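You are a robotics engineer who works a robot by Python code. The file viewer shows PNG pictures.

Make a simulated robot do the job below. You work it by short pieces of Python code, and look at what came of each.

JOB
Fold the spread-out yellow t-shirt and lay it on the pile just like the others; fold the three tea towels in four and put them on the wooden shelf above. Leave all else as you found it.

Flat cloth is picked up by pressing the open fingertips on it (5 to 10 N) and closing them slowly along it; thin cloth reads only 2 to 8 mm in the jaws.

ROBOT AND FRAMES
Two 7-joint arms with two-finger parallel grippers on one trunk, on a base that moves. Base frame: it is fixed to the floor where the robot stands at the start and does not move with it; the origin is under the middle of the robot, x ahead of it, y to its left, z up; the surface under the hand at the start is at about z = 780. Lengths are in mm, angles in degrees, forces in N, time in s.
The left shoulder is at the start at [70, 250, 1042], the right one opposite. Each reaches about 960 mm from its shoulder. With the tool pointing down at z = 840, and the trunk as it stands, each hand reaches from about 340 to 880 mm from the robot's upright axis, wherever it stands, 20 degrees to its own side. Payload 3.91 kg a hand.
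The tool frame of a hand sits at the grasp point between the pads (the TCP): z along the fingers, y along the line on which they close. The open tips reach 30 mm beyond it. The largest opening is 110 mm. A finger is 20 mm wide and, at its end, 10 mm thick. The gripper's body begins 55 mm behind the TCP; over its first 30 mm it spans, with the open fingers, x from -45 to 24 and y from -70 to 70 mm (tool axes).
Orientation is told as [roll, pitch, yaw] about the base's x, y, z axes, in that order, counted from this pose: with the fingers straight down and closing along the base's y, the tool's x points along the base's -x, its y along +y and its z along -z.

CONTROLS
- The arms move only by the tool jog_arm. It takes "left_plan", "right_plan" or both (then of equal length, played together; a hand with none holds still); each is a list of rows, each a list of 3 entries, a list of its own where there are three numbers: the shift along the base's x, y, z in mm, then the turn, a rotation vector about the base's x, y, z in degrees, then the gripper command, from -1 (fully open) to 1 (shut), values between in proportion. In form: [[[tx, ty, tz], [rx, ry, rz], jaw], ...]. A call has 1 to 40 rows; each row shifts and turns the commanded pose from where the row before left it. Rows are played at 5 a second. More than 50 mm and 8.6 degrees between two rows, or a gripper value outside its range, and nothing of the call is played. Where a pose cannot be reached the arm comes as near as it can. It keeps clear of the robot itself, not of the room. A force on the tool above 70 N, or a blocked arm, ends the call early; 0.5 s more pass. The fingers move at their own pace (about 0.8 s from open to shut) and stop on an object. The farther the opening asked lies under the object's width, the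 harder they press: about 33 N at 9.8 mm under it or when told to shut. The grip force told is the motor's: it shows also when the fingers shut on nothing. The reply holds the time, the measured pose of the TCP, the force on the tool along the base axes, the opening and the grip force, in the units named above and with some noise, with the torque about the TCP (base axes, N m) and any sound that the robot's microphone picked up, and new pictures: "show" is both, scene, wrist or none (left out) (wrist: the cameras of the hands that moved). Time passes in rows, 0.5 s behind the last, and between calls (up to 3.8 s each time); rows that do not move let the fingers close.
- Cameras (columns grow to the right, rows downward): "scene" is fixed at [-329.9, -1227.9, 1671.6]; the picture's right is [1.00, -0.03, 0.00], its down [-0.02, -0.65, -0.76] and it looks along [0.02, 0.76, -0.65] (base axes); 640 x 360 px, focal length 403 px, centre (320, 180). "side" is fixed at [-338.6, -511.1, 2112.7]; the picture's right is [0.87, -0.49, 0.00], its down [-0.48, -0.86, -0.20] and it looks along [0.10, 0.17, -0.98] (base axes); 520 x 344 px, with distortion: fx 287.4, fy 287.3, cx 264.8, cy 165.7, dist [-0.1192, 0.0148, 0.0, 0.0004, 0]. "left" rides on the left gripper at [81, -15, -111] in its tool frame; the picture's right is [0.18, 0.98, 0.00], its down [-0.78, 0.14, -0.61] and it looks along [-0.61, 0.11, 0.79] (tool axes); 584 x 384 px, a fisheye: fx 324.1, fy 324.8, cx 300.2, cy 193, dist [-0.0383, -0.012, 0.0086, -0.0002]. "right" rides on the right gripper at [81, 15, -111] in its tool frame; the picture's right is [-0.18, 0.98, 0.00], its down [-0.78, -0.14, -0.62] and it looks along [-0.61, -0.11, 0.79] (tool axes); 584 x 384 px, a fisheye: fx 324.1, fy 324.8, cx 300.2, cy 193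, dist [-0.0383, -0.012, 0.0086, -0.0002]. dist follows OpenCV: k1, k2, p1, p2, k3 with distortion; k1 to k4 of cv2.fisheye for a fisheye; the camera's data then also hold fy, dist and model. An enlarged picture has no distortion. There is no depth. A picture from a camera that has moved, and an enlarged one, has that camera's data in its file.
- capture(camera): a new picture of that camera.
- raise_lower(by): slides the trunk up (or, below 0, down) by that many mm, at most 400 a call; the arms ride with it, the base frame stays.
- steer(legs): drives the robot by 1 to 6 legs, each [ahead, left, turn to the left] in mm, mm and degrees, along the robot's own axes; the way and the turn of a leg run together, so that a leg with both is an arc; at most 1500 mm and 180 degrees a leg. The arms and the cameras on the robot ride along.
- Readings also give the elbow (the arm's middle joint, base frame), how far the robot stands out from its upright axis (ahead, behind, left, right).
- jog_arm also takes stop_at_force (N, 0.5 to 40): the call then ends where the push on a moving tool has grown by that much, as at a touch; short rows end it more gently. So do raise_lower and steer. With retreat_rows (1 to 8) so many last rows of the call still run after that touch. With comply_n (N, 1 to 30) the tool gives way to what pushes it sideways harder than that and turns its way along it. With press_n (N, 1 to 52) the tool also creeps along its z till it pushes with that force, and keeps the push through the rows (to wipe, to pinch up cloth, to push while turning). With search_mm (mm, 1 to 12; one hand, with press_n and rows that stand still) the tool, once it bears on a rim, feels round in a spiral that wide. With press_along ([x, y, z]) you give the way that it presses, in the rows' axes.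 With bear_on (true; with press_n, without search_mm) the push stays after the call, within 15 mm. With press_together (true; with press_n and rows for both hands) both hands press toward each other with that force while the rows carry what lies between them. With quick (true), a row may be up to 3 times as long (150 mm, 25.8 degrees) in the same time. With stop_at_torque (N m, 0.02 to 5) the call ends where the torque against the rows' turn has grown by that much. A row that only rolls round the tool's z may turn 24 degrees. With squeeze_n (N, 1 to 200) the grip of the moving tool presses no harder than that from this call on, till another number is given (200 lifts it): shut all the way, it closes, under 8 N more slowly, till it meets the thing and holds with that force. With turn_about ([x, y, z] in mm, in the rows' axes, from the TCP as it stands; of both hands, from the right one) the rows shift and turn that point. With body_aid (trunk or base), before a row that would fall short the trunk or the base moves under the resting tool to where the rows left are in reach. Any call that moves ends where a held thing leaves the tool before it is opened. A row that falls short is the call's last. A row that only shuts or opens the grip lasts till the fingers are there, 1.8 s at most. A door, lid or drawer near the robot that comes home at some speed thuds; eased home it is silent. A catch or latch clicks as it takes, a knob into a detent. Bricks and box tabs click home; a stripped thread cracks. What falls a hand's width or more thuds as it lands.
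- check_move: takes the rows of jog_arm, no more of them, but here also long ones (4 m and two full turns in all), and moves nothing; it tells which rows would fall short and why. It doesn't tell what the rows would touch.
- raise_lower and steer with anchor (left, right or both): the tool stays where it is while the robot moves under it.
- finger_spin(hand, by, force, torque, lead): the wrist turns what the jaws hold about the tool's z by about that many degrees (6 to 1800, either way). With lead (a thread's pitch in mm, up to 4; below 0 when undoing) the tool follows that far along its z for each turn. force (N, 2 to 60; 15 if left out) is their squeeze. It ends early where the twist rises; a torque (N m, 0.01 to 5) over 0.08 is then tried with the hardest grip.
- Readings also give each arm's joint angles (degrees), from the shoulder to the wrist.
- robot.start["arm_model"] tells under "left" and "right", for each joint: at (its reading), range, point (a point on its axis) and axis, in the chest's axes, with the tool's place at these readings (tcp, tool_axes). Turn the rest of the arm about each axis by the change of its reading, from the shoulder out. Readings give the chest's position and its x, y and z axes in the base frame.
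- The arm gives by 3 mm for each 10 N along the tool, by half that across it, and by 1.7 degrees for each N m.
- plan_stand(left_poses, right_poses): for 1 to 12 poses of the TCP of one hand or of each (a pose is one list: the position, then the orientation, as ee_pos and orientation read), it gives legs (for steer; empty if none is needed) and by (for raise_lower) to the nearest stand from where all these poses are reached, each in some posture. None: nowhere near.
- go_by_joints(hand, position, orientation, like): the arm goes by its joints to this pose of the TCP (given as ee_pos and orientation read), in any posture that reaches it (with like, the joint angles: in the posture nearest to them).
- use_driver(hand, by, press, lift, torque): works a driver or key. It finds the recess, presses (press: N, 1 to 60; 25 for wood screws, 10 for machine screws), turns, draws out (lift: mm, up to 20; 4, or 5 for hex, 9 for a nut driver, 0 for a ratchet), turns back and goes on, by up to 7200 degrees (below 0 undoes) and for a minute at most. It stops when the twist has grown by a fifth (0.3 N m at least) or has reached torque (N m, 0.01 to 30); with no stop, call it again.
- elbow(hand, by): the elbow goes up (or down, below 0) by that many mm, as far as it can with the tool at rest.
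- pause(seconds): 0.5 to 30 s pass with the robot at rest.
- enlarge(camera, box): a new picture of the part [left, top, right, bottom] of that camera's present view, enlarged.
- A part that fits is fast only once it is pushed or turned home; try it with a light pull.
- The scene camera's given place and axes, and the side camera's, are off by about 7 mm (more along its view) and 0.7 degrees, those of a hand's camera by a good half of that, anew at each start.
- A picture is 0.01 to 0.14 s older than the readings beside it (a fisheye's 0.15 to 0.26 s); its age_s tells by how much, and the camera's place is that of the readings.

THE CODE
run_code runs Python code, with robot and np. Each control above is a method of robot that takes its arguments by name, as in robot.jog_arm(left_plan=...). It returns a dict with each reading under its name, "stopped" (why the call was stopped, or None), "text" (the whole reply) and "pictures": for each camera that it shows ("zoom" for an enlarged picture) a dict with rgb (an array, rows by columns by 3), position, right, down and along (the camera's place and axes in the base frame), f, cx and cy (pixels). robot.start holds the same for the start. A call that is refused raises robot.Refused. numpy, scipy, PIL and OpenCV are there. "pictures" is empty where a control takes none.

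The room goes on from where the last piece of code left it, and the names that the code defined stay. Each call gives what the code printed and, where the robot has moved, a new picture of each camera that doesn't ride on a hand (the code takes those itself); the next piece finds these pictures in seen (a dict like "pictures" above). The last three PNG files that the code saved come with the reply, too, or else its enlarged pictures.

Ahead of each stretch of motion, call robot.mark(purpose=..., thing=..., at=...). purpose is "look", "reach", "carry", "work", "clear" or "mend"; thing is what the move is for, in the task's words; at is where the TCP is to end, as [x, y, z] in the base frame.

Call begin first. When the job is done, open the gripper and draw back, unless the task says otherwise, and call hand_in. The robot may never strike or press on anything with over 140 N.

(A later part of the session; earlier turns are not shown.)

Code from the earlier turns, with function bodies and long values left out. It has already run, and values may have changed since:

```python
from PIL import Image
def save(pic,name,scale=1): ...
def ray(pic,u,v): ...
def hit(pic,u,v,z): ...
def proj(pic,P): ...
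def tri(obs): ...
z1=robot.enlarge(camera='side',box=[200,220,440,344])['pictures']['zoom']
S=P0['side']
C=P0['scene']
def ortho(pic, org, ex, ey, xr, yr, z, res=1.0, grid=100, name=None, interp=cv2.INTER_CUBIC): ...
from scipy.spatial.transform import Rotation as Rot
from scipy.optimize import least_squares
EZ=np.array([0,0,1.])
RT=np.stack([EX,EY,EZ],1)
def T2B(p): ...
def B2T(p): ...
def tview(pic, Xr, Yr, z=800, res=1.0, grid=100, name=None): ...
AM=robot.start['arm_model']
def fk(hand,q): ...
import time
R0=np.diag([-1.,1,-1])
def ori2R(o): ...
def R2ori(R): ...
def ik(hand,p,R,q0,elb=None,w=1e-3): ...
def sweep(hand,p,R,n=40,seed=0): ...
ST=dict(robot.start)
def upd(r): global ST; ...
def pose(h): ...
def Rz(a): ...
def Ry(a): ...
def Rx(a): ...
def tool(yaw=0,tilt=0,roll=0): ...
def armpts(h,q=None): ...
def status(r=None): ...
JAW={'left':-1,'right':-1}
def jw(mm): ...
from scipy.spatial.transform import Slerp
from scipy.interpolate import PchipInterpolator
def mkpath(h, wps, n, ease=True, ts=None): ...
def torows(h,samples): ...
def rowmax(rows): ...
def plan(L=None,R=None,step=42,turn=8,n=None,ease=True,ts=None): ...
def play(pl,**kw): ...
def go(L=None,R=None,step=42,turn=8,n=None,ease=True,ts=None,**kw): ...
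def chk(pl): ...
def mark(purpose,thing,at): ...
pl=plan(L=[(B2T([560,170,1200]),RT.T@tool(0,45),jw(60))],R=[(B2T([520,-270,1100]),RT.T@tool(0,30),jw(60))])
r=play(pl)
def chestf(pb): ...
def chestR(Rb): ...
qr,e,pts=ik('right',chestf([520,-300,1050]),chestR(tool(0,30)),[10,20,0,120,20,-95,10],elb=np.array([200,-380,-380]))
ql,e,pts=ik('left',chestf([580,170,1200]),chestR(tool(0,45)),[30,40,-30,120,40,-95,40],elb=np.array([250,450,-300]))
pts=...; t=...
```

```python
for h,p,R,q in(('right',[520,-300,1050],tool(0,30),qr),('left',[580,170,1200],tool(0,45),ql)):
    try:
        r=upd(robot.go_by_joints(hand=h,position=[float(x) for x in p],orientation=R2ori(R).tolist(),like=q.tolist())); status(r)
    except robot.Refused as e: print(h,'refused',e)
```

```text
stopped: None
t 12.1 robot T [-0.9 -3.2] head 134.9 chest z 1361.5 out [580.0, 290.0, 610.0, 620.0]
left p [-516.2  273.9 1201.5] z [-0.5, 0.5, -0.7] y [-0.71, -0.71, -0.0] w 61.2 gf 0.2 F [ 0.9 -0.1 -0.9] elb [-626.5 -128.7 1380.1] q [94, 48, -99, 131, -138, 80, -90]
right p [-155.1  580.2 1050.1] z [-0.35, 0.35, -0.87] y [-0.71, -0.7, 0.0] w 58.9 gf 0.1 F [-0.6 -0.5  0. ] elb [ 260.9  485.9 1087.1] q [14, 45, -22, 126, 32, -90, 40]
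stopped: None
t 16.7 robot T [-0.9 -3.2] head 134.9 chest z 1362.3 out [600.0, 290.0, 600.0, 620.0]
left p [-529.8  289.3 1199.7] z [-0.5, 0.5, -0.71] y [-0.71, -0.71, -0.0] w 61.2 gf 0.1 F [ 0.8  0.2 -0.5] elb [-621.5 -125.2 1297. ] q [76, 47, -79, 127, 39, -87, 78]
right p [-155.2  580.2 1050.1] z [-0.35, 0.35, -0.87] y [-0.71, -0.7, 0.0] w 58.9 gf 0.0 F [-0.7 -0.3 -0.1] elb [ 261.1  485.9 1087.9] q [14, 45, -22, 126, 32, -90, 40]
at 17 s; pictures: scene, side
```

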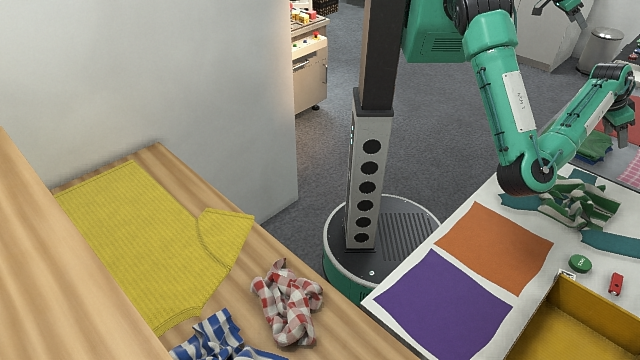

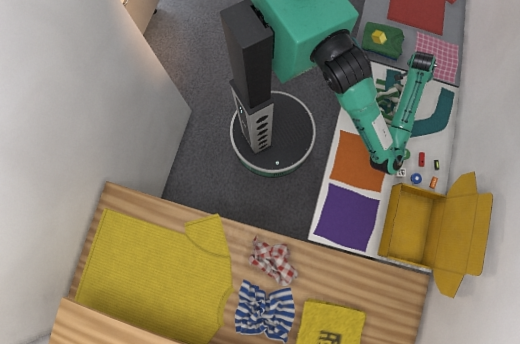

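```python
mark('reach','yellow t-shirt',[580,170,1200])
r=upd(robot.steer(legs=[[0,0,-134.9]])); status(r)
def cap(c):
    return robot.capture(camera=c)['pictures'][c]
def saver(pic,name,scale=2):
    im=Image.fromarray(np.asarray(pic['rgb']).astype(np.uint8)).rotate(180)
    im.resize((int(im.width*scale),int(im.height*scale)),Image.LANCZOS).save(name)
L1=cap('left'); R1=cap('right'); saver(L1,'l.png'); saver(R1,'r.png')
```

```text
stopped: None
t 22.5 robot T [-1.2  1.2] head 0.4 chest z 1362.0 out [610.0, 290.0, 600.0, 620.0]
left p [ 578.5  174.2 1200. ] z [0.71, 0.0, -0.71] y [-0.01, 1.0, -0.0] w 61.2 gf 0.1 F [-0.7 -0.7 -0.7] elb [ 347.1  531.2 1298. ] q [76, 47, -79, 127, 39, -87, 78]
right p [ 522.3 -296.8 1050.2] z [0.5, 0.01, -0.87] y [-0.0, 1.0, 0.0] w 58.9 gf 0.1 F [-0.   0.6 -0.3] elb [ 162.6 -526.  1088.1] q [14, 45, -22, 126, 32, -89, 40]
at 22 s; pictures: scene, side, l.png, r.png
```

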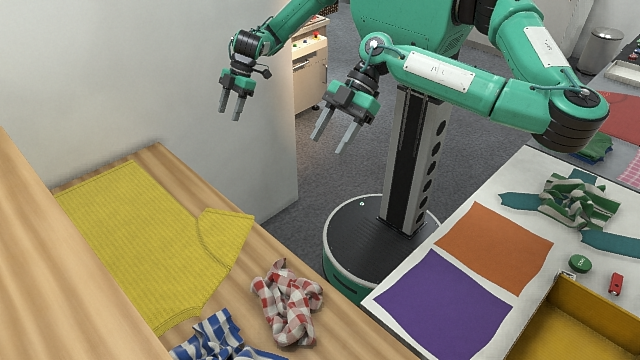

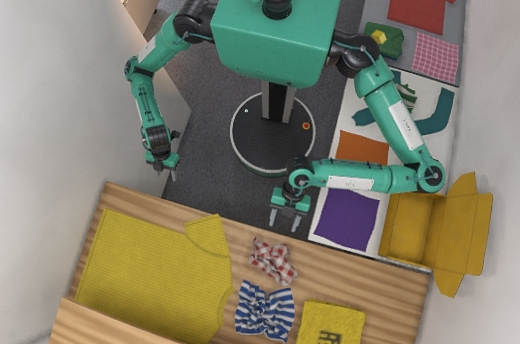

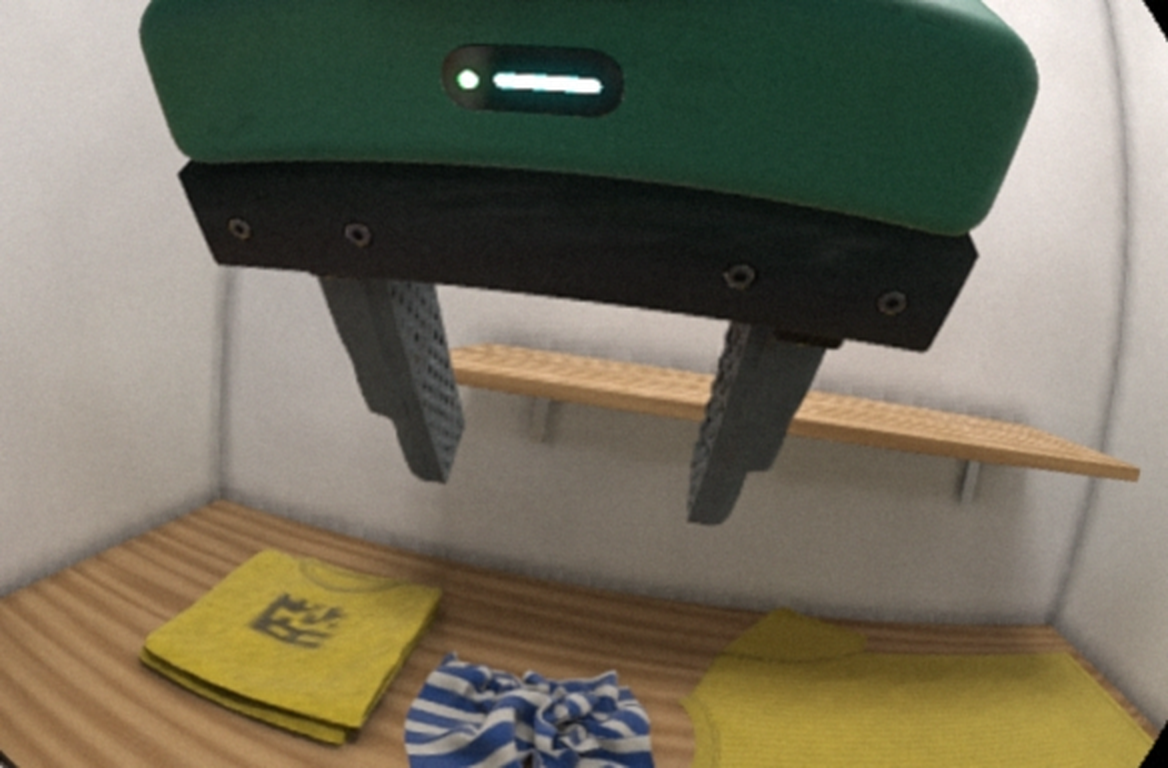

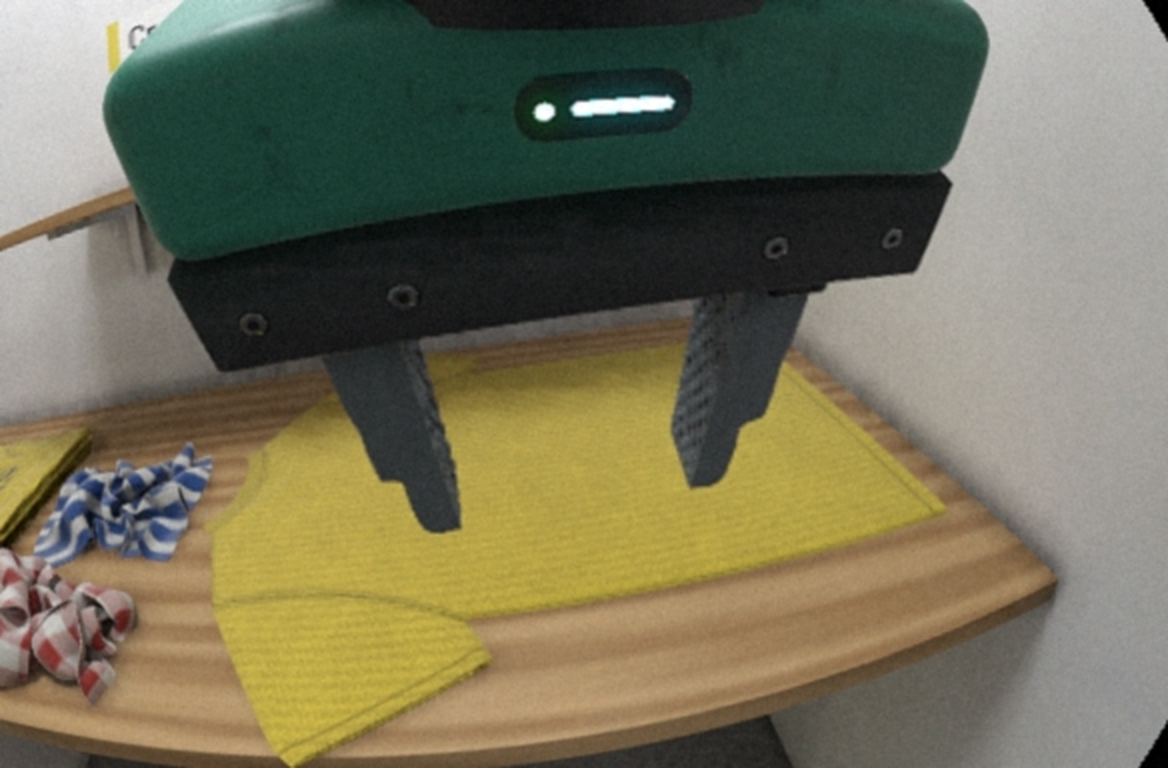

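```python
za=robot.enlarge(camera='side',box=[340,40,470,160])['pictures']['zoom']
zb=robot.enlarge(camera='scene',box=[480,130,640,270])['pictures']['zoom']
zc=robot.enlarge(camera='right',box=[470,280,584,384])['pictures']['zoom']
save(za,'a.png',2); save(zb,'b.png',2); saver(zc,'c.png',1.5)
```

```text
at 22 s; pictures: a.png, b.png, c.png
```

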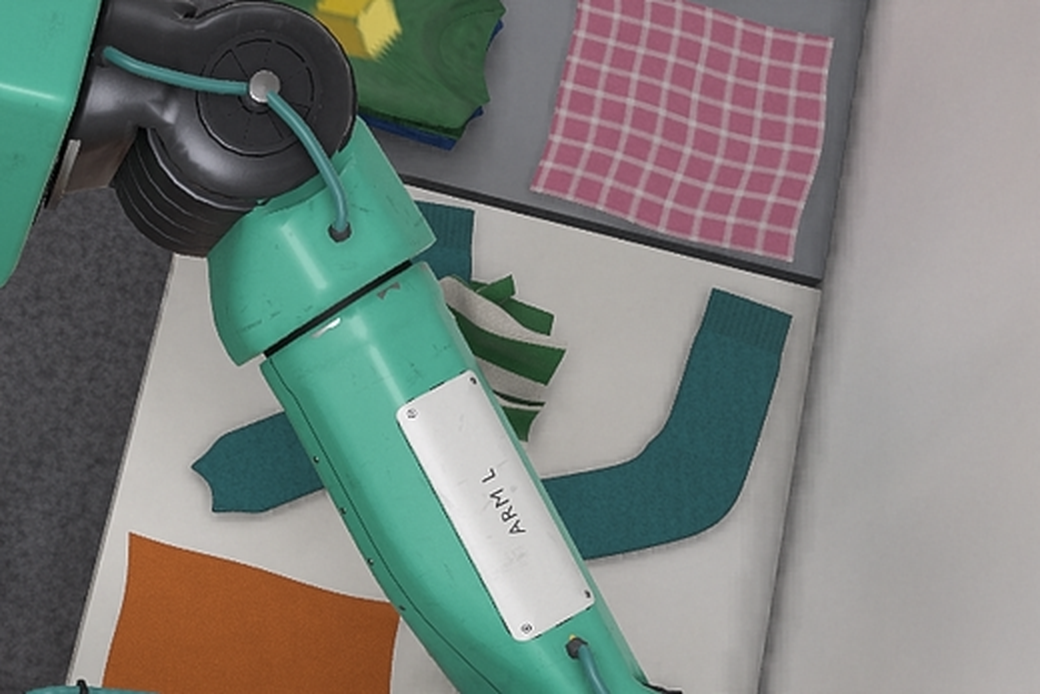

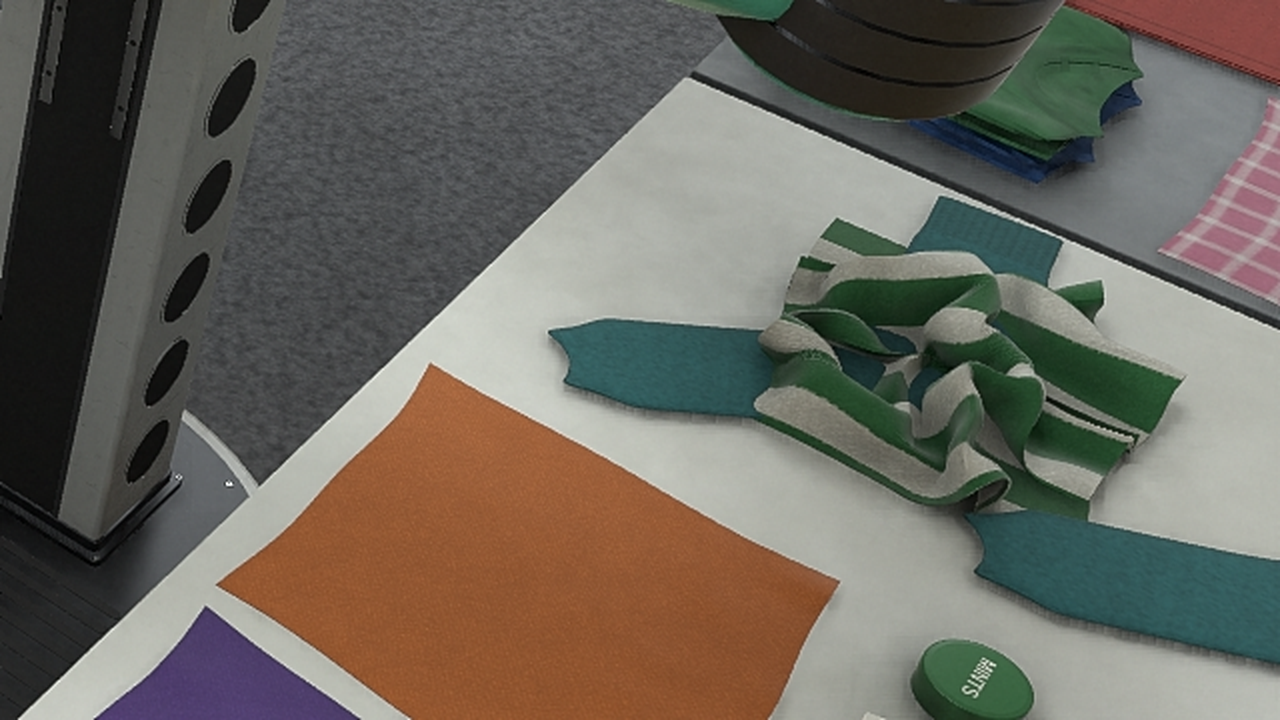

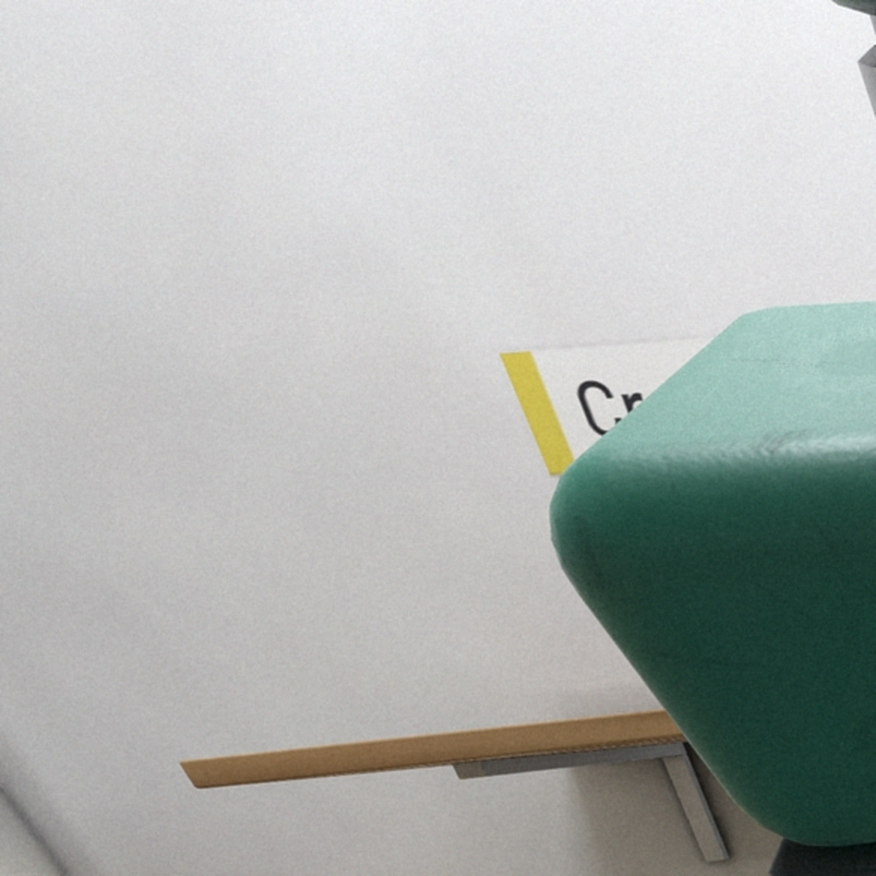

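```python
tview(L1,(500,1500),(-750,1000),res=1.2,name='a.png')
tview(R1,(500,1500),(-750,1000),res=1.2,name='b.png')
zp=robot.enlarge(camera='left',box=[350,0,530,120])['pictures']['zoom']; saver(zp,'c.png',2)
```

```text
at 22 s; pictures: a.png, b.png, c.png
```

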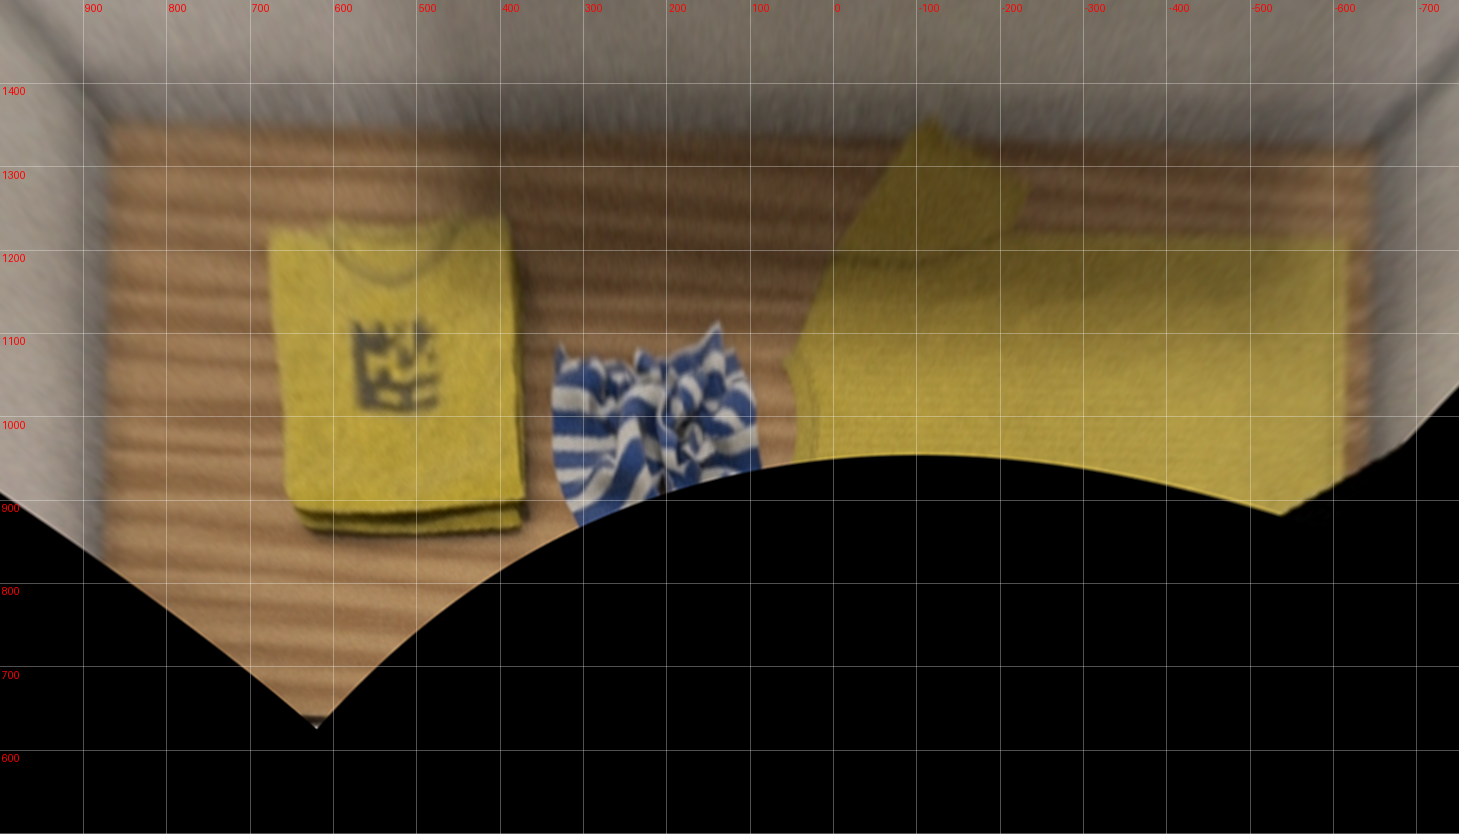

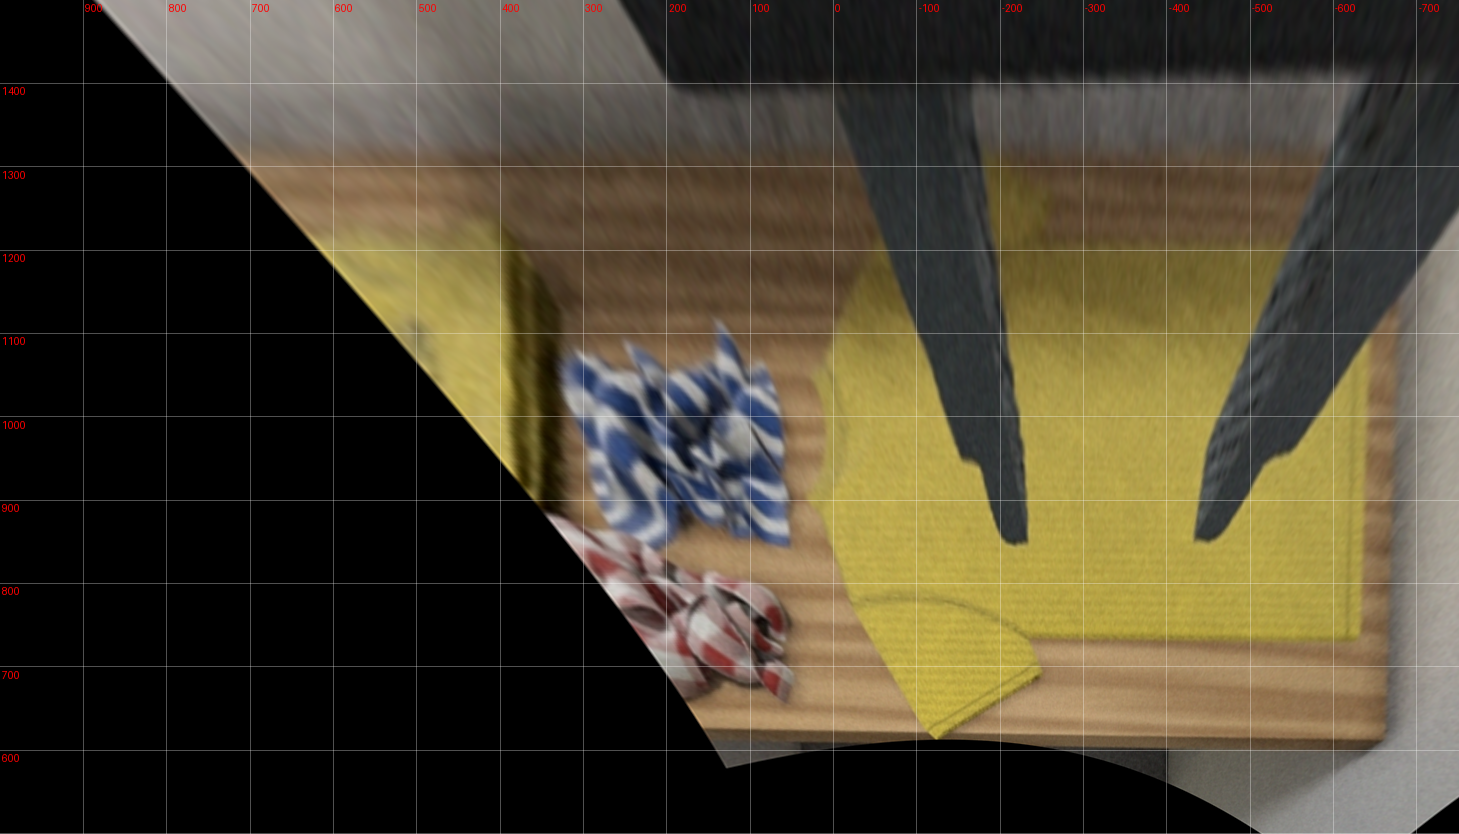

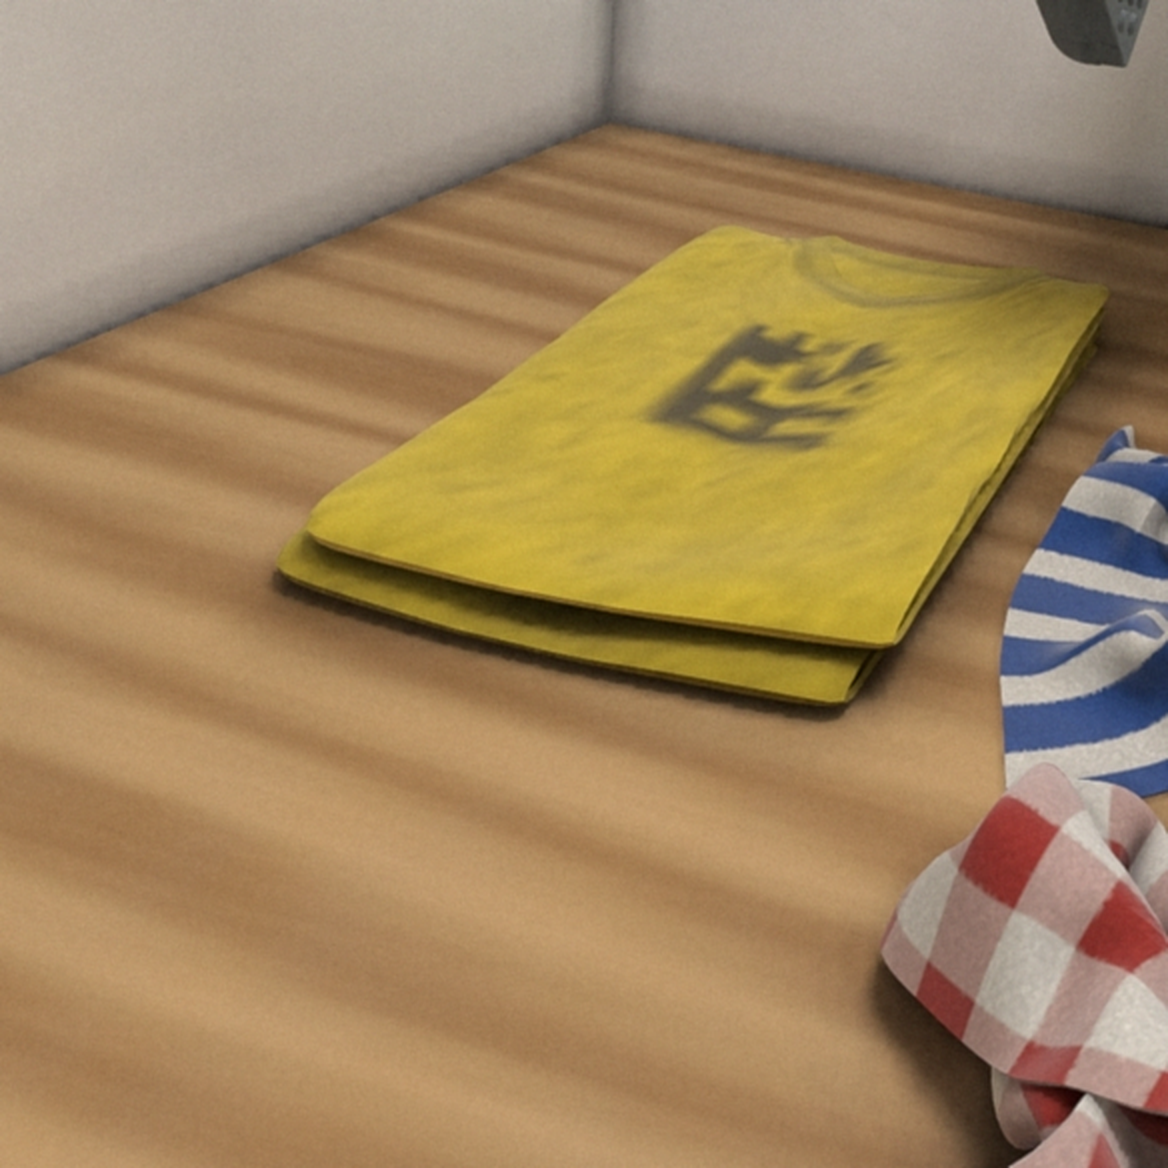

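```python
def o2uv(pic,px,py,Xtop,Ytop=1000,res=1.2,z=800):
    return proj(pic,T2B([Xtop-py*res,Ytop-px*res,z]))[0]
OB=[] # (camname,pic,ptname,uv)
def addo(cam,pic,Xtop,d):
    for k,(px,py) in d.items(): OB.append((cam,pic,k,o2uv(pic,px,py,Xtop)))
addo('side',S,1400,dict(hemN=(1352,541),slN=(912,651),slNl=(1023,577),shN=(822,511),colN=(773,402),colF=(773,262),FR=(1384,642),bA=(752,445),FL=(68,637),pitN=(1008,540)))
addo('scene',C,1400,dict(hemN=(1353,551),slN=(912,650),slNl=(1023,584),shN=(822,514),colN=(776,397),FR=(1378,651),bA=(754,444),pitN=(1008,544)))
addo('right',R1,1500,dict(hemN=(1360,640),slN=(935,740),slNl=(1041,675),shN=(851,603),colN=(808,497),colF=(815,372),FR=(1386,740),bA=(790,546),pitN=(1028,637)))
addo('left',L1,1500,dict(colF=(785,352),hemF=(1350,237),slF=(930,118),slFl=(1030,188),shF=(832,258),BL=(110,124),BR=(1372,148)))
CORR={c:np.zeros(6) for c in('side','scene','left','right')}
def fixpic(pic,c6):
    A=np.stack([pic['right'],pic['down'],pic['along']],1); A2=A@Rot.from_rotvec(c6[3:],degrees=True).as_matrix()
    p=dict(pic); p['position']=np.array(pic['position'])+A@c6[:3]; p['right'],p['down'],p['along']=A2.T; return p
def BA(zfix=None,extra=[]):
    cams=['side','scene','left','right']; names=sorted({o[2] for o in OB})
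    x0=[0]*24+[780]
    for n in names:
        o=[o for o in OB if o[2]==n][0]; x0+=list(B2T(hit(o[1],*o[3],780))[:2])
    sig={'side':[6,6,9,.5,.5,.5],'scene':[6,6,9,.5,.5,.5],'left':[3,3,4,.35,.35,.35],'right':[3,3,4,.35,.35,.35]}
    def res(x):
        r=[]
        for i,c in enumerate(cams): r+=list(x[6*i:6*i+6]/sig[c])
        if zfix: r.append((x[24]-zfix)/1.5)
        for c,pic,n,uv in OB:
            i=cams.index(c); j=25+2*names.index(n)
            r+=list((proj(fixpic(pic,x[6*i:6*i+6]),T2B([x[j],x[j+1],x[24]]))[0]-uv)/0.7)
        for c,pic,P,uv,sg in extra:
            i=cams.index(c); r+=list((proj(fixpic(pic,x[6*i:6*i+6]),P)[0]-uv)/sg)
        return np.array(r)
    s=least_squares(res,np.array(x0,float),loss='soft_l1')
    for i,c in enumerate(cams): CORR[c]=s.x[6*i:6*i+6]; print(c,np.round(CORR[c],2).tolist())
    print('z',s.x[24],'rms',np.sqrt(np.mean(s.fun[24:]**2)))
    return {n:s.x[25+2*j:27+2*j] for j,n in enumerate(names)}
PT=BA()
for k,v in PT.items(): print(k,v)
def cap(c): return fixpic(robot.capture(camera=c)['pictures'][c],CORR[c])
def zoom(c,box): return fixpic(robot.enlarge(camera=c,box=[int(b) for b in box])['pictures']['zoom'],CORR[c])
```

```text
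side [-2.98, 0.37, 2.33, -0.19, -0.15, 0.81]
scene [-1.94, 2.06, -3.51, -0.26, -0.39, -0.06]
left [0.17, -0.54, -0.46, 0.12, 0.02, 0.03]
right [0.49, 0.54, -1.95, -0.0, 0.66, 0.17]
z 783.2252268273307 rms 0.549568420250491
BL [1381.1  892.7]
BR [1350.4 -673.2]
FL [653.5 916.1]
FR [ 626.2 -678.1]
bA [875.  85.]
colF [1098.1   54.7]
colN [932.8  59.3]
hemF [1240.4 -646.3]
hemN [ 751.  -643.7]
pitN [ 755.5 -224.3]
shF [1214.8   -3.7]
shN [793.8   1.7]
slF [1387.8 -125.1]
slFl [1301.2 -249.3]
slN [ 623.7 -106.6]
slNl [ 707.3 -241.5]
at 22 s; pictures: none, as the robot has not moved
```

```python
PTB={k:T2B([v[0],v[1],783]) for k,v in PT.items()}
a=np.radians(-136.0); EX=np.array([np.cos(a),np.sin(a),0]); EY=np.array([-np.sin(a),np.cos(a),0]); RT=np.stack([EX,EY,EZ],1)
for k,v in PTB.items(): print(k,B2T(v))
Sf=fixpic(S,CORR['side']); Cf=fixpic(C,CORR['scene']); Lf=fixpic(L1,CORR['left']); Rf=fixpic(R1,CORR['right']); zcf=fixpic(zc,CORR['right']); zpf=fixpic(zp,CORR['left'])
def rv(pic,x,y,s=2): h,w=pic['rgb'].shape[:2]; return (pic,w-x/s,h-y/s)
def ttri(obs): p,e=tri(obs); return B2T(p),np.round(e,1)
print('shelf right front top',ttri([(Sf,190/3,893/3),rv(Lf,1138,470)]))
print('shelf left front top ray', [B2T(hit(*rv(zcf,180,762,1.5),z)) for z in (1140,1150,1160)])
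o,d=ray(*rv(zcf,180,762,1.5)); o=B2T(o); d=B2T(d)
for X in(1030,1050,1070): print(o+d*(X-o[0])/d[0])
o,d=ray(*rv(zcf,198,788,1.5)); o=B2T(o); d=B2T(d)
for X in(1030,1050,1070): print('bottom',o+d*(X-o[0])/d[0])
for nm,uv in dict(backL=(490,345),backR=(1020,425),brR=(970,462),brL=(545,400)).items():
    o,d=ray(*rv(Lf,*uv)); o=B2T(o); d=B2T(d); print(nm,o+d*(1380-o[0])/d[0])
z1f=fixpic(z1,CORR['side'])
print('pile top front right',ttri([(z1f,217,200),rv(zpf,895,643)]))
print('pile top front left',ttri([(z1f,345,230),rv(zpf,308,528)]))
print('pile bot front right',ttri([(z1f,221,193),rv(zpf,845,703)]))
for z in(815,825):
  print(z,[B2T(hit(*rv(zpf,*uv),z)) for uv in[(895,643),(308,528),(725,226),(1107,290)]])
def jac(h,q):
    t,a,pts=fk(h,q); J=np.zeros((6,7)); m=AM[h]; R=np.eye(3)
    for i in range(7):
        ax=np.array(m['axis'][i]); ax/=np.linalg.norm(ax); w=R@ax
        J[:3,i]=np.cross(w,t-pts[i])/1000; J[3:,i]=w
        R=R@Rot.from_rotvec(ax*np.radians(q[i]-m['at'][i])).as_matrix()
    return t,a,pts,J
def simik(h,q,poses,sub=3):
    q=np.array(q,float); rg=np.array(AM[h]['range']); out=[]
    for p,R in poses:
        for it in range(sub):
            t,a,pts,J=jac(h,q); e=np.concatenate([(p-t)/1000,Rot.from_matrix(R@a.T).as_rotvec()])
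            act=np.ones(7)
            for k in range(3):
                Jw=J*act; dq=np.degrees(Jw.T@np.linalg.solve(Jw@Jw.T+1e-5*np.eye(6),e))
                bad=((q+dq<rg[:,0]+3)&(dq<0))|((q+dq>rg[:,1]-3)&(dq>0))
                if not bad.any(): break
                act[bad]=0
            q=q+dq
        t,a,pts=fk(h,q); out.append((q.copy(),pts,np.linalg.norm(p-t)))
    return out
for h,q1 in(('left',[94.4,48.1,-99.2,130.6,-137.0,79.8,-90.7]),('right',[-56.4,133.4,30.7,130.3,46.6,-48.7,99.9])):
    t0,a0,_=fk(h,AM[h]['at']); t1,a1,_=fk(h,q1); sl=Slerp([0,1],Rot.from_matrix([a0,a1]))
    o=simik(h,AM[h]['at'],[(t0+(t1-t0)*s,sl(s).as_matrix()) for s in np.linspace(0,1,30)])
    print(h,o[-1][0],q1)
```

```text
BL [1365.3  916.6  783. ]
BR [1361.9 -649.5  783. ]
FL [637.4 927.4 783. ]
FR [ 638.  -667.1  783. ]
bA [873.4 100.3 783. ]
colF [1097.    73.8  783. ]
colN [931.6  75.6 783. ]
hemF [1251.5 -624.6  783. ]
hemN [ 762.1 -630.5  783. ]
pitN [ 759.3 -211.1  783. ]
shF [1214.7   17.5  783. ]
shN [793.7  15.6 783. ]
slF [1389.8 -100.8  783. ]
slFl [1305.4 -226.5  783. ]
slN [625.4 -95.7 783. ]
slNl [ 711.4 -229.1  783. ]
shelf right front top (array([1063.8, -471.2, 1132.3]), array([3.1, 3.1]))
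shelf left front top ray [array([1056.3,  428.6, 1140. ]), array([1255.4,  642.6, 1150. ]), array([1454.5,  856.6, 1160. ])]
[1030.   400.4 1138.7]
[1050.   421.9 1139.7]
[1070.   443.4 1140.7]
bottom [1030.   399.5 1122.7]
bottom [1050.   421.  1123.2]
bottom [1070.   442.4 1123.7]
backL [1380.   418.9 1133.9]
backR [1380.  -452.2 1133.6]
brR [1380.  -364.  1062.3]
brL [1380.   325.3 1064. ]
pile top front right (array([884.8, 383.4, 809.1]), array([1.1, 1.1]))
pile top front left (array([869. , 654.7, 808.2]), array([4.2, 4.2]))
pile bot front right (array([872.4, 394.3, 788.7]), array([1.2, 1.2]))
815 [array([878.7, 379.2, 815. ]), array([864. , 642.8, 815. ]), array([1180. ,  674.3,  815. ]), array([1195.9,  405.6,  815. ])]
825 [array([867.9, 373.9, 825. ]), array([853.6, 631.1, 825. ]), array([1161.7,  661.7,  825. ]), array([1177.3,  399.7,  825. ])]
left [  95.    48.   -99.9  130.6 -136.9   79.5  -90.4] [94.4, 48.1, -99.2, 130.6, -137.0, 79.8, -90.7]
right [-56.3 133.6  30.5 130.3  46.6 -48.6 100.1] [-56.4, 133.4, 30.7, 130.3, 46.6, -48.7, 99.9]
at 22 s; pictures: none, as the robot has not moved
```

```python
TZ=783.
def stand_now():
    x,y,hd=ST['robot x, y, heading']; p=B2T([x,y,0]); return (p[0],p[1],(hd+136+180)%360-180,ST['chest position'][2])
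def chestT(st):
    A=Rz(st[2])@Ry(0.2); c=np.array([st[0],st[1],st[3]])+A@np.array([6.,-2,0]); return A,c
def simT(h,q,st,wps,n=8,start=None):
    # wps: list of (pos,R) in table frame; straight segments
    A,c=chestT(st); t,a,_=fk(h,q); p=c+A@t; R=A@a; res=[]
    for w in wps:
        sl=Slerp([0,1],Rot.from_matrix([R,w[1]])); pp=np.array(w[0],float)
        m=max(n,int(np.linalg.norm(pp-p)/25),int(np.degrees(np.linalg.norm(Rot.from_matrix(w[1]@R.T).as_rotvec()))/5))
        o=simik(h,q,[(A.T@(p+(pp-p)*s-c),A.T@sl(s).as_matrix()) for s in np.linspace(0,1,m+1)[1:]],sub=2)
        q=o[-1][0]; E=np.array([c+A@x[1][3] for x in o]); W=np.array([c+A@x[1][5] for x in o])
        res.append(dict(q=q,elb=E[-1],minY=E[:,1].min(),minZ=E[:,2].min(),wr=W[-1],err=max(x[2] for x in o),p=pp)); p,R=pp,w[1]
    return res
def show(res):
    for r in res: print('  p',r['p'],'q',np.round(r['q']).astype(int).tolist(),'elb',np.round(r['elb']).astype(int).tolist(),'minY',int(r['minY']),'wr',np.round(r['wr']).astype(int).tolist(),'err',round(r['err'],1))
def toolF(yaw,tilt,fwd): return Ry(-fwd)@tool(yaw,tilt)
Rw=[([790,-603,850],tool(-90,20)),([790,-603,815],tool(-90,20)),([871,-603,900],tool(-90,20)),([955,-603,820],tool(-90,20)),([920,-530,815],tool(-90,10)),([715,-530,815],tool(-90,10)),([1020,-603,815],tool(-90,20)),([936,-603,900],toolF(-90,20,20)),([850,-603,815],toolF(-90,20,40))]
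Lw=[([660,-130,850],tool(-90,0)),([660,-130,815],tool(-90,0)),([871,-130,1030],toolF(-90,0,10)),([1082,-130,820],toolF(-90,0,25)),([920,-60,815],tool(-90,0)),([715,-60,815],tool(-90,0)),([1150,-130,815],tool(-90,0)),([936,-130,1030],toolF(-90,0,25)),([720,-130,815],toolF(-90,0,40))]
print(stand_now())
for st in[(330,20,0,1362),(330,20,0,1250),(330,0,15,1300)]:
    print(st); show(simT('right',ST['right_joint angles'],st,Rw)); print(); show(simT('left',ST['left_joint angles'],st,Lw))
```

```text
(np.float64(-1.222877660575707), np.float64(1.180919229780295), 1.4000000000000057, 1362.0)
(330, 20, 0, 1362)
  p [ 790. -603.  850.] q [0, 39, 4, 85, 19, -87, 84] elb [424, -483, 1052] minY -516 wr [790, -538, 1029] err 0.0
  p [ 790. -603.  815.] q [1, 37, 3, 80, 17, -82, 84] elb [429, -473, 1045] minY -481 wr [790, -538, 994] err 0.0
  p [ 871. -603.  900.] q [15, 38, -1, 77, 17, -92, 82] elb [505, -479, 1066] minY -478 wr [871, -538, 1079] err 0.0
  p [ 955. -603.  820.] q [34, 30, -9, 44, 11, -74, 79] elb [611, -430, 1085] minY -473 wr [955, -538, 999] err 0.0
  p [ 920. -530.  815.] q [23, 29, -4, 61, 19, -84, 81] elb [560, -423, 1048] minY -429 wr [920, -497, 1002] err 0.0
  p [ 715. -530.  815.] q [-13, 34, 10, 96, 25, -87, 86] elb [348, -456, 1036] minY -455 wr [715, -497, 1002] err 0.0
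  p [1020. -603.  815.] q [42, 27, -12, 33, 9, -72, 78] elb [657, -410, 1111] minY -457 wr [995, -523, 1010] err 32.9
  p [ 936. -603.  900.] q [16, 36, 1, 75, 17, -72, 86] elb [512, -465, 1057] minY -464 wr [875, -538, 1068] err 0.8
  p [ 850. -603.  815.] q [-6, 31, 11, 81, 15, -40, 91] elb [385, -437, 1020] minY -464 wr [735, -538, 952] err 0.0

  p [ 660. -130.  850.] q [59, -5, -112, 90, 58, -74, 16] elb [739, 214, 1152] minY 214 wr [660, -130, 1040] err 0.0
  p [ 660. -130.  815.] q [56, -6, -114, 85, 56, -71, 14] elb [728, 210, 1137] minY 209 wr [660, -130, 1005] err 0.0
  p [ 871. -130. 1030.] q [79, -3, -99, 82, 70, -80, -2] elb [793, 232, 1281] minY 212 wr [838, -130, 1217] err 0.0
  p [1082. -130.  820.] q [51, -17, -66, 28, 21, -59, -36] elb [700, 137, 1129] minY 135 wr [958, -96, 1000] err 65.7
  p [920. -60. 815.] q [52, -3, -83, 52, 54, -74, -32] elb [718, 229, 1118] minY 135 wr [920, -60, 1005] err 37.9
  p [715. -60. 815.] q [42, 8, -91, 89, 42, -83, -5] elb [668, 303, 1064] minY 245 wr [715, -60, 1005] err 0.0
  p [1150. -130.  815.] q [57, -20, -41, 19, 24, -74, -57] elb [721, 121, 1170] minY 114 wr [1024, -63, 1063] err 149.0
  p [ 936. -130. 1030.] q [69, -3, -88, 78, 44, -84, -8] elb [776, 231, 1221] minY 114 wr [856, -130, 1202] err 122.9
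  p [ 720. -130.  815.] q [47, -6, -114, 84, 9, -87, 24] elb [685, 208, 1084] minY 208 wr [598, -130, 961] err 0.0
(330, 20, 0, 1250)
  p [ 790. -603.  850.] q [1, 44, 9, 97, 24, -100, 84] elb [425, -512, 967] minY -522 wr [790, -538, 1029] err 0.0
  p [ 790. -603.  815.] q [0, 43, 8, 93, 23, -96, 84] elb [423, -504, 959] minY -511 wr [790, -538, 994] err 0.0
  p [ 871. -603.  900.] q [19, 44, 0, 87, 23, -105, 82] elb [514, -509, 985] minY -509 wr [871, -538, 1079] err 0.0
  p [ 955. -603.  820.] q [32, 36, -9, 62, 16, -91, 80] elb [592, -465, 987] minY -504 wr [955, -538, 999] err 0.0
  p [ 920. -530.  815.] q [24, 34, -4, 76, 23, -99, 83] elb [555, -454, 955] minY -464 wr [920, -497, 1002] err 0.0
  p [ 715. -530.  815.] q [-13, 38, 16, 109, 31, -101, 88] elb [350, -481, 943] minY -481 wr [715, -497, 1002] err 0.0
  p [1020. -603.  815.] q [47, 31, -14, 41, 12, -82, 77] elb [666, -434, 1028] minY -487 wr [1020, -538, 994] err 0.0
  p [ 936. -603.  900.] q [19, 41, 2, 86, 22, -86, 87] elb [519, -496, 974] minY -495 wr [875, -538, 1068] err 0.0
  p [ 850. -603.  815.] q [-8, 35, 17, 97, 19, -55, 92] elb [373, -462, 925] minY -495 wr [735, -538, 952] err 0.0

  p [ 660. -130.  850.] q [68, -4, -104, 101, 65, -83, 20] elb [768, 220, 1094] minY 220 wr [660, -130, 1040] err 0.0
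  p [ 660. -130.  815.] q [65, -4, -107, 98, 63, -80, 19] elb [761, 219, 1077] minY 219 wr [660, -130, 1005] err 0.0
  p [ 871. -130. 1030.] q [86, -2, -91, 86, 76, -89, -2] elb [801, 239, 1224] minY 222 wr [838, -130, 1217] err 0.0
  p [1082. -130.  820.] q [64, -20, -78, 22, 41, -60, -37] elb [736, 114, 1091] minY 114 wr [1005, -118, 986] err 18.9
  p [920. -60. 815.] q [55, 1, -75, 68, 53, -89, -28] elb [734, 260, 1026] minY 139 wr [920, -60, 1005] err 0.3
  p [715. -60. 815.] q [44, 8, -82, 102, 45, -98, -3] elb [681, 307, 965] minY 271 wr [715, -60, 1005] err 0.0
  p [1150. -130.  815.] q [66, -19, -57, 20, 45, -80, -54] elb [748, 125, 1107] minY 121 wr [1050, -77, 1037] err 113.5
  p [ 936. -130. 1030.] q [73, -19, -73, 5, 57, -63, -62] elb [760, 123, 1145] minY 121 wr [1092, -8, 1045] err 295.3
  p [ 720. -130.  815.] q [73, -19, -74, 5, 57, -63, -62] elb [760, 123, 1144] minY 122 wr [1092, -8, 1045] err 444.5
(330, 0, 15, 1300)
  p [ 790. -603.  850.] q [-27, 41, 32, 100, 27, -91, 88] elb [420, -514, 1029] minY -535 wr [790, -538, 1029] err 0.0
  p [ 790. -603.  815.] q [-26, 39, 29, 96, 25, -87, 88] elb [422, -506, 1020] minY -512 wr [790, -538, 994] err 0.0
  p [ 871. -603.  900.] q [-13, 48, 25, 93, 29, -97, 88] elb [502, -526, 1042] minY -526 wr [871, -538, 1079] err 0.0
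  p [ 955. -603.  820.] q [6, 46, 9, 69, 23, -86, 86] elb [589, -489, 1028] minY -523 wr [955, -538, 999] err 0.0
  p [ 920. -530.  815.] q [-1, 41, 14, 82, 30, -92, 89] elb [550, -478, 1003] minY -487 wr [920, -497, 1002] err 0.0
  p [ 715. -530.  815.] q [-36, 32, 33, 110, 33, -89, 90] elb [345, -483, 1020] minY -491 wr [715, -497, 1002] err 0.0
  p [1020. -603.  815.] q [23, 44, 0, 53, 20, -81, 82] elb [661, -459, 1044] minY -500 wr [1020, -538, 994] err 0.0
  p [ 936. -603.  900.] q [-11, 46, 25, 91, 27, -78, 93] elb [507, -515, 1029] minY -514 wr [875, -538, 1068] err 0.0
  p [ 850. -603.  815.] q [-27, 28, 35, 97, 20, -46, 93] elb [376, -453, 985] minY -509 wr [735, -538, 952] err 0.0

  p [ 660. -130.  850.] q [64, -15, -111, 91, 64, -78, 8] elb [694, 229, 1124] minY 229 wr [660, -130, 1040] err 0.0
  p [ 660. -130.  815.] q [61, -15, -113, 87, 62, -75, 7] elb [685, 225, 1108] minY 225 wr [660, -130, 1005] err 0.0
  p [ 871. -130. 1030.] q [82, -17, -95, 73, 74, -84, -13] elb [731, 224, 1246] minY 223 wr [838, -130, 1217] err 0.0
  p [1082. -130.  820.] q [59, -19, -87, 43, 39, -62, -33] elb [682, 197, 1110] minY 196 wr [929, -66, 1023] err 103.0
  p [920. -60. 815.] q [65, -19, -104, 44, 77, -70, -37] elb [698, 205, 1138] minY 189 wr [920, -60, 1005] err 85.3
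  p [715. -60. 815.] q [65, -6, -112, 89, 64, -73, 0] elb [694, 290, 1125] minY 226 wr [715, -60, 1005] err 0.0
  p [1150. -130.  815.] q [62, -20, -74, 19, 57, -71, -65] elb [693, 197, 1130] minY 167 wr [1018, 63, 1012] err 377.5
  p [ 936. -130. 1030.] q [81, -18, -96, 69, 59, -78, -13] elb [729, 216, 1240] minY 180 wr [856, -130, 1202] err 215.1
  p [ 720. -130.  815.] q [61, -19, -125, 89, 23, -84, 27] elb [682, 199, 1108] minY 199 wr [598, -130, 961] err 0.0
at 22 s; pictures: none, as the robot has not moved
```

```python
za=zoom('right',[440,0,584,60]); zb=zoom('right',[40,0,260,100])
saver(za,'a.png',1.6); saver(zb,'b.png',1.6)
zs=zoom('side',[270,180,370,270]); save(zs,'c.png',2)
```

```text
at 22 s; pictures: a.png, b.png, c.png
```

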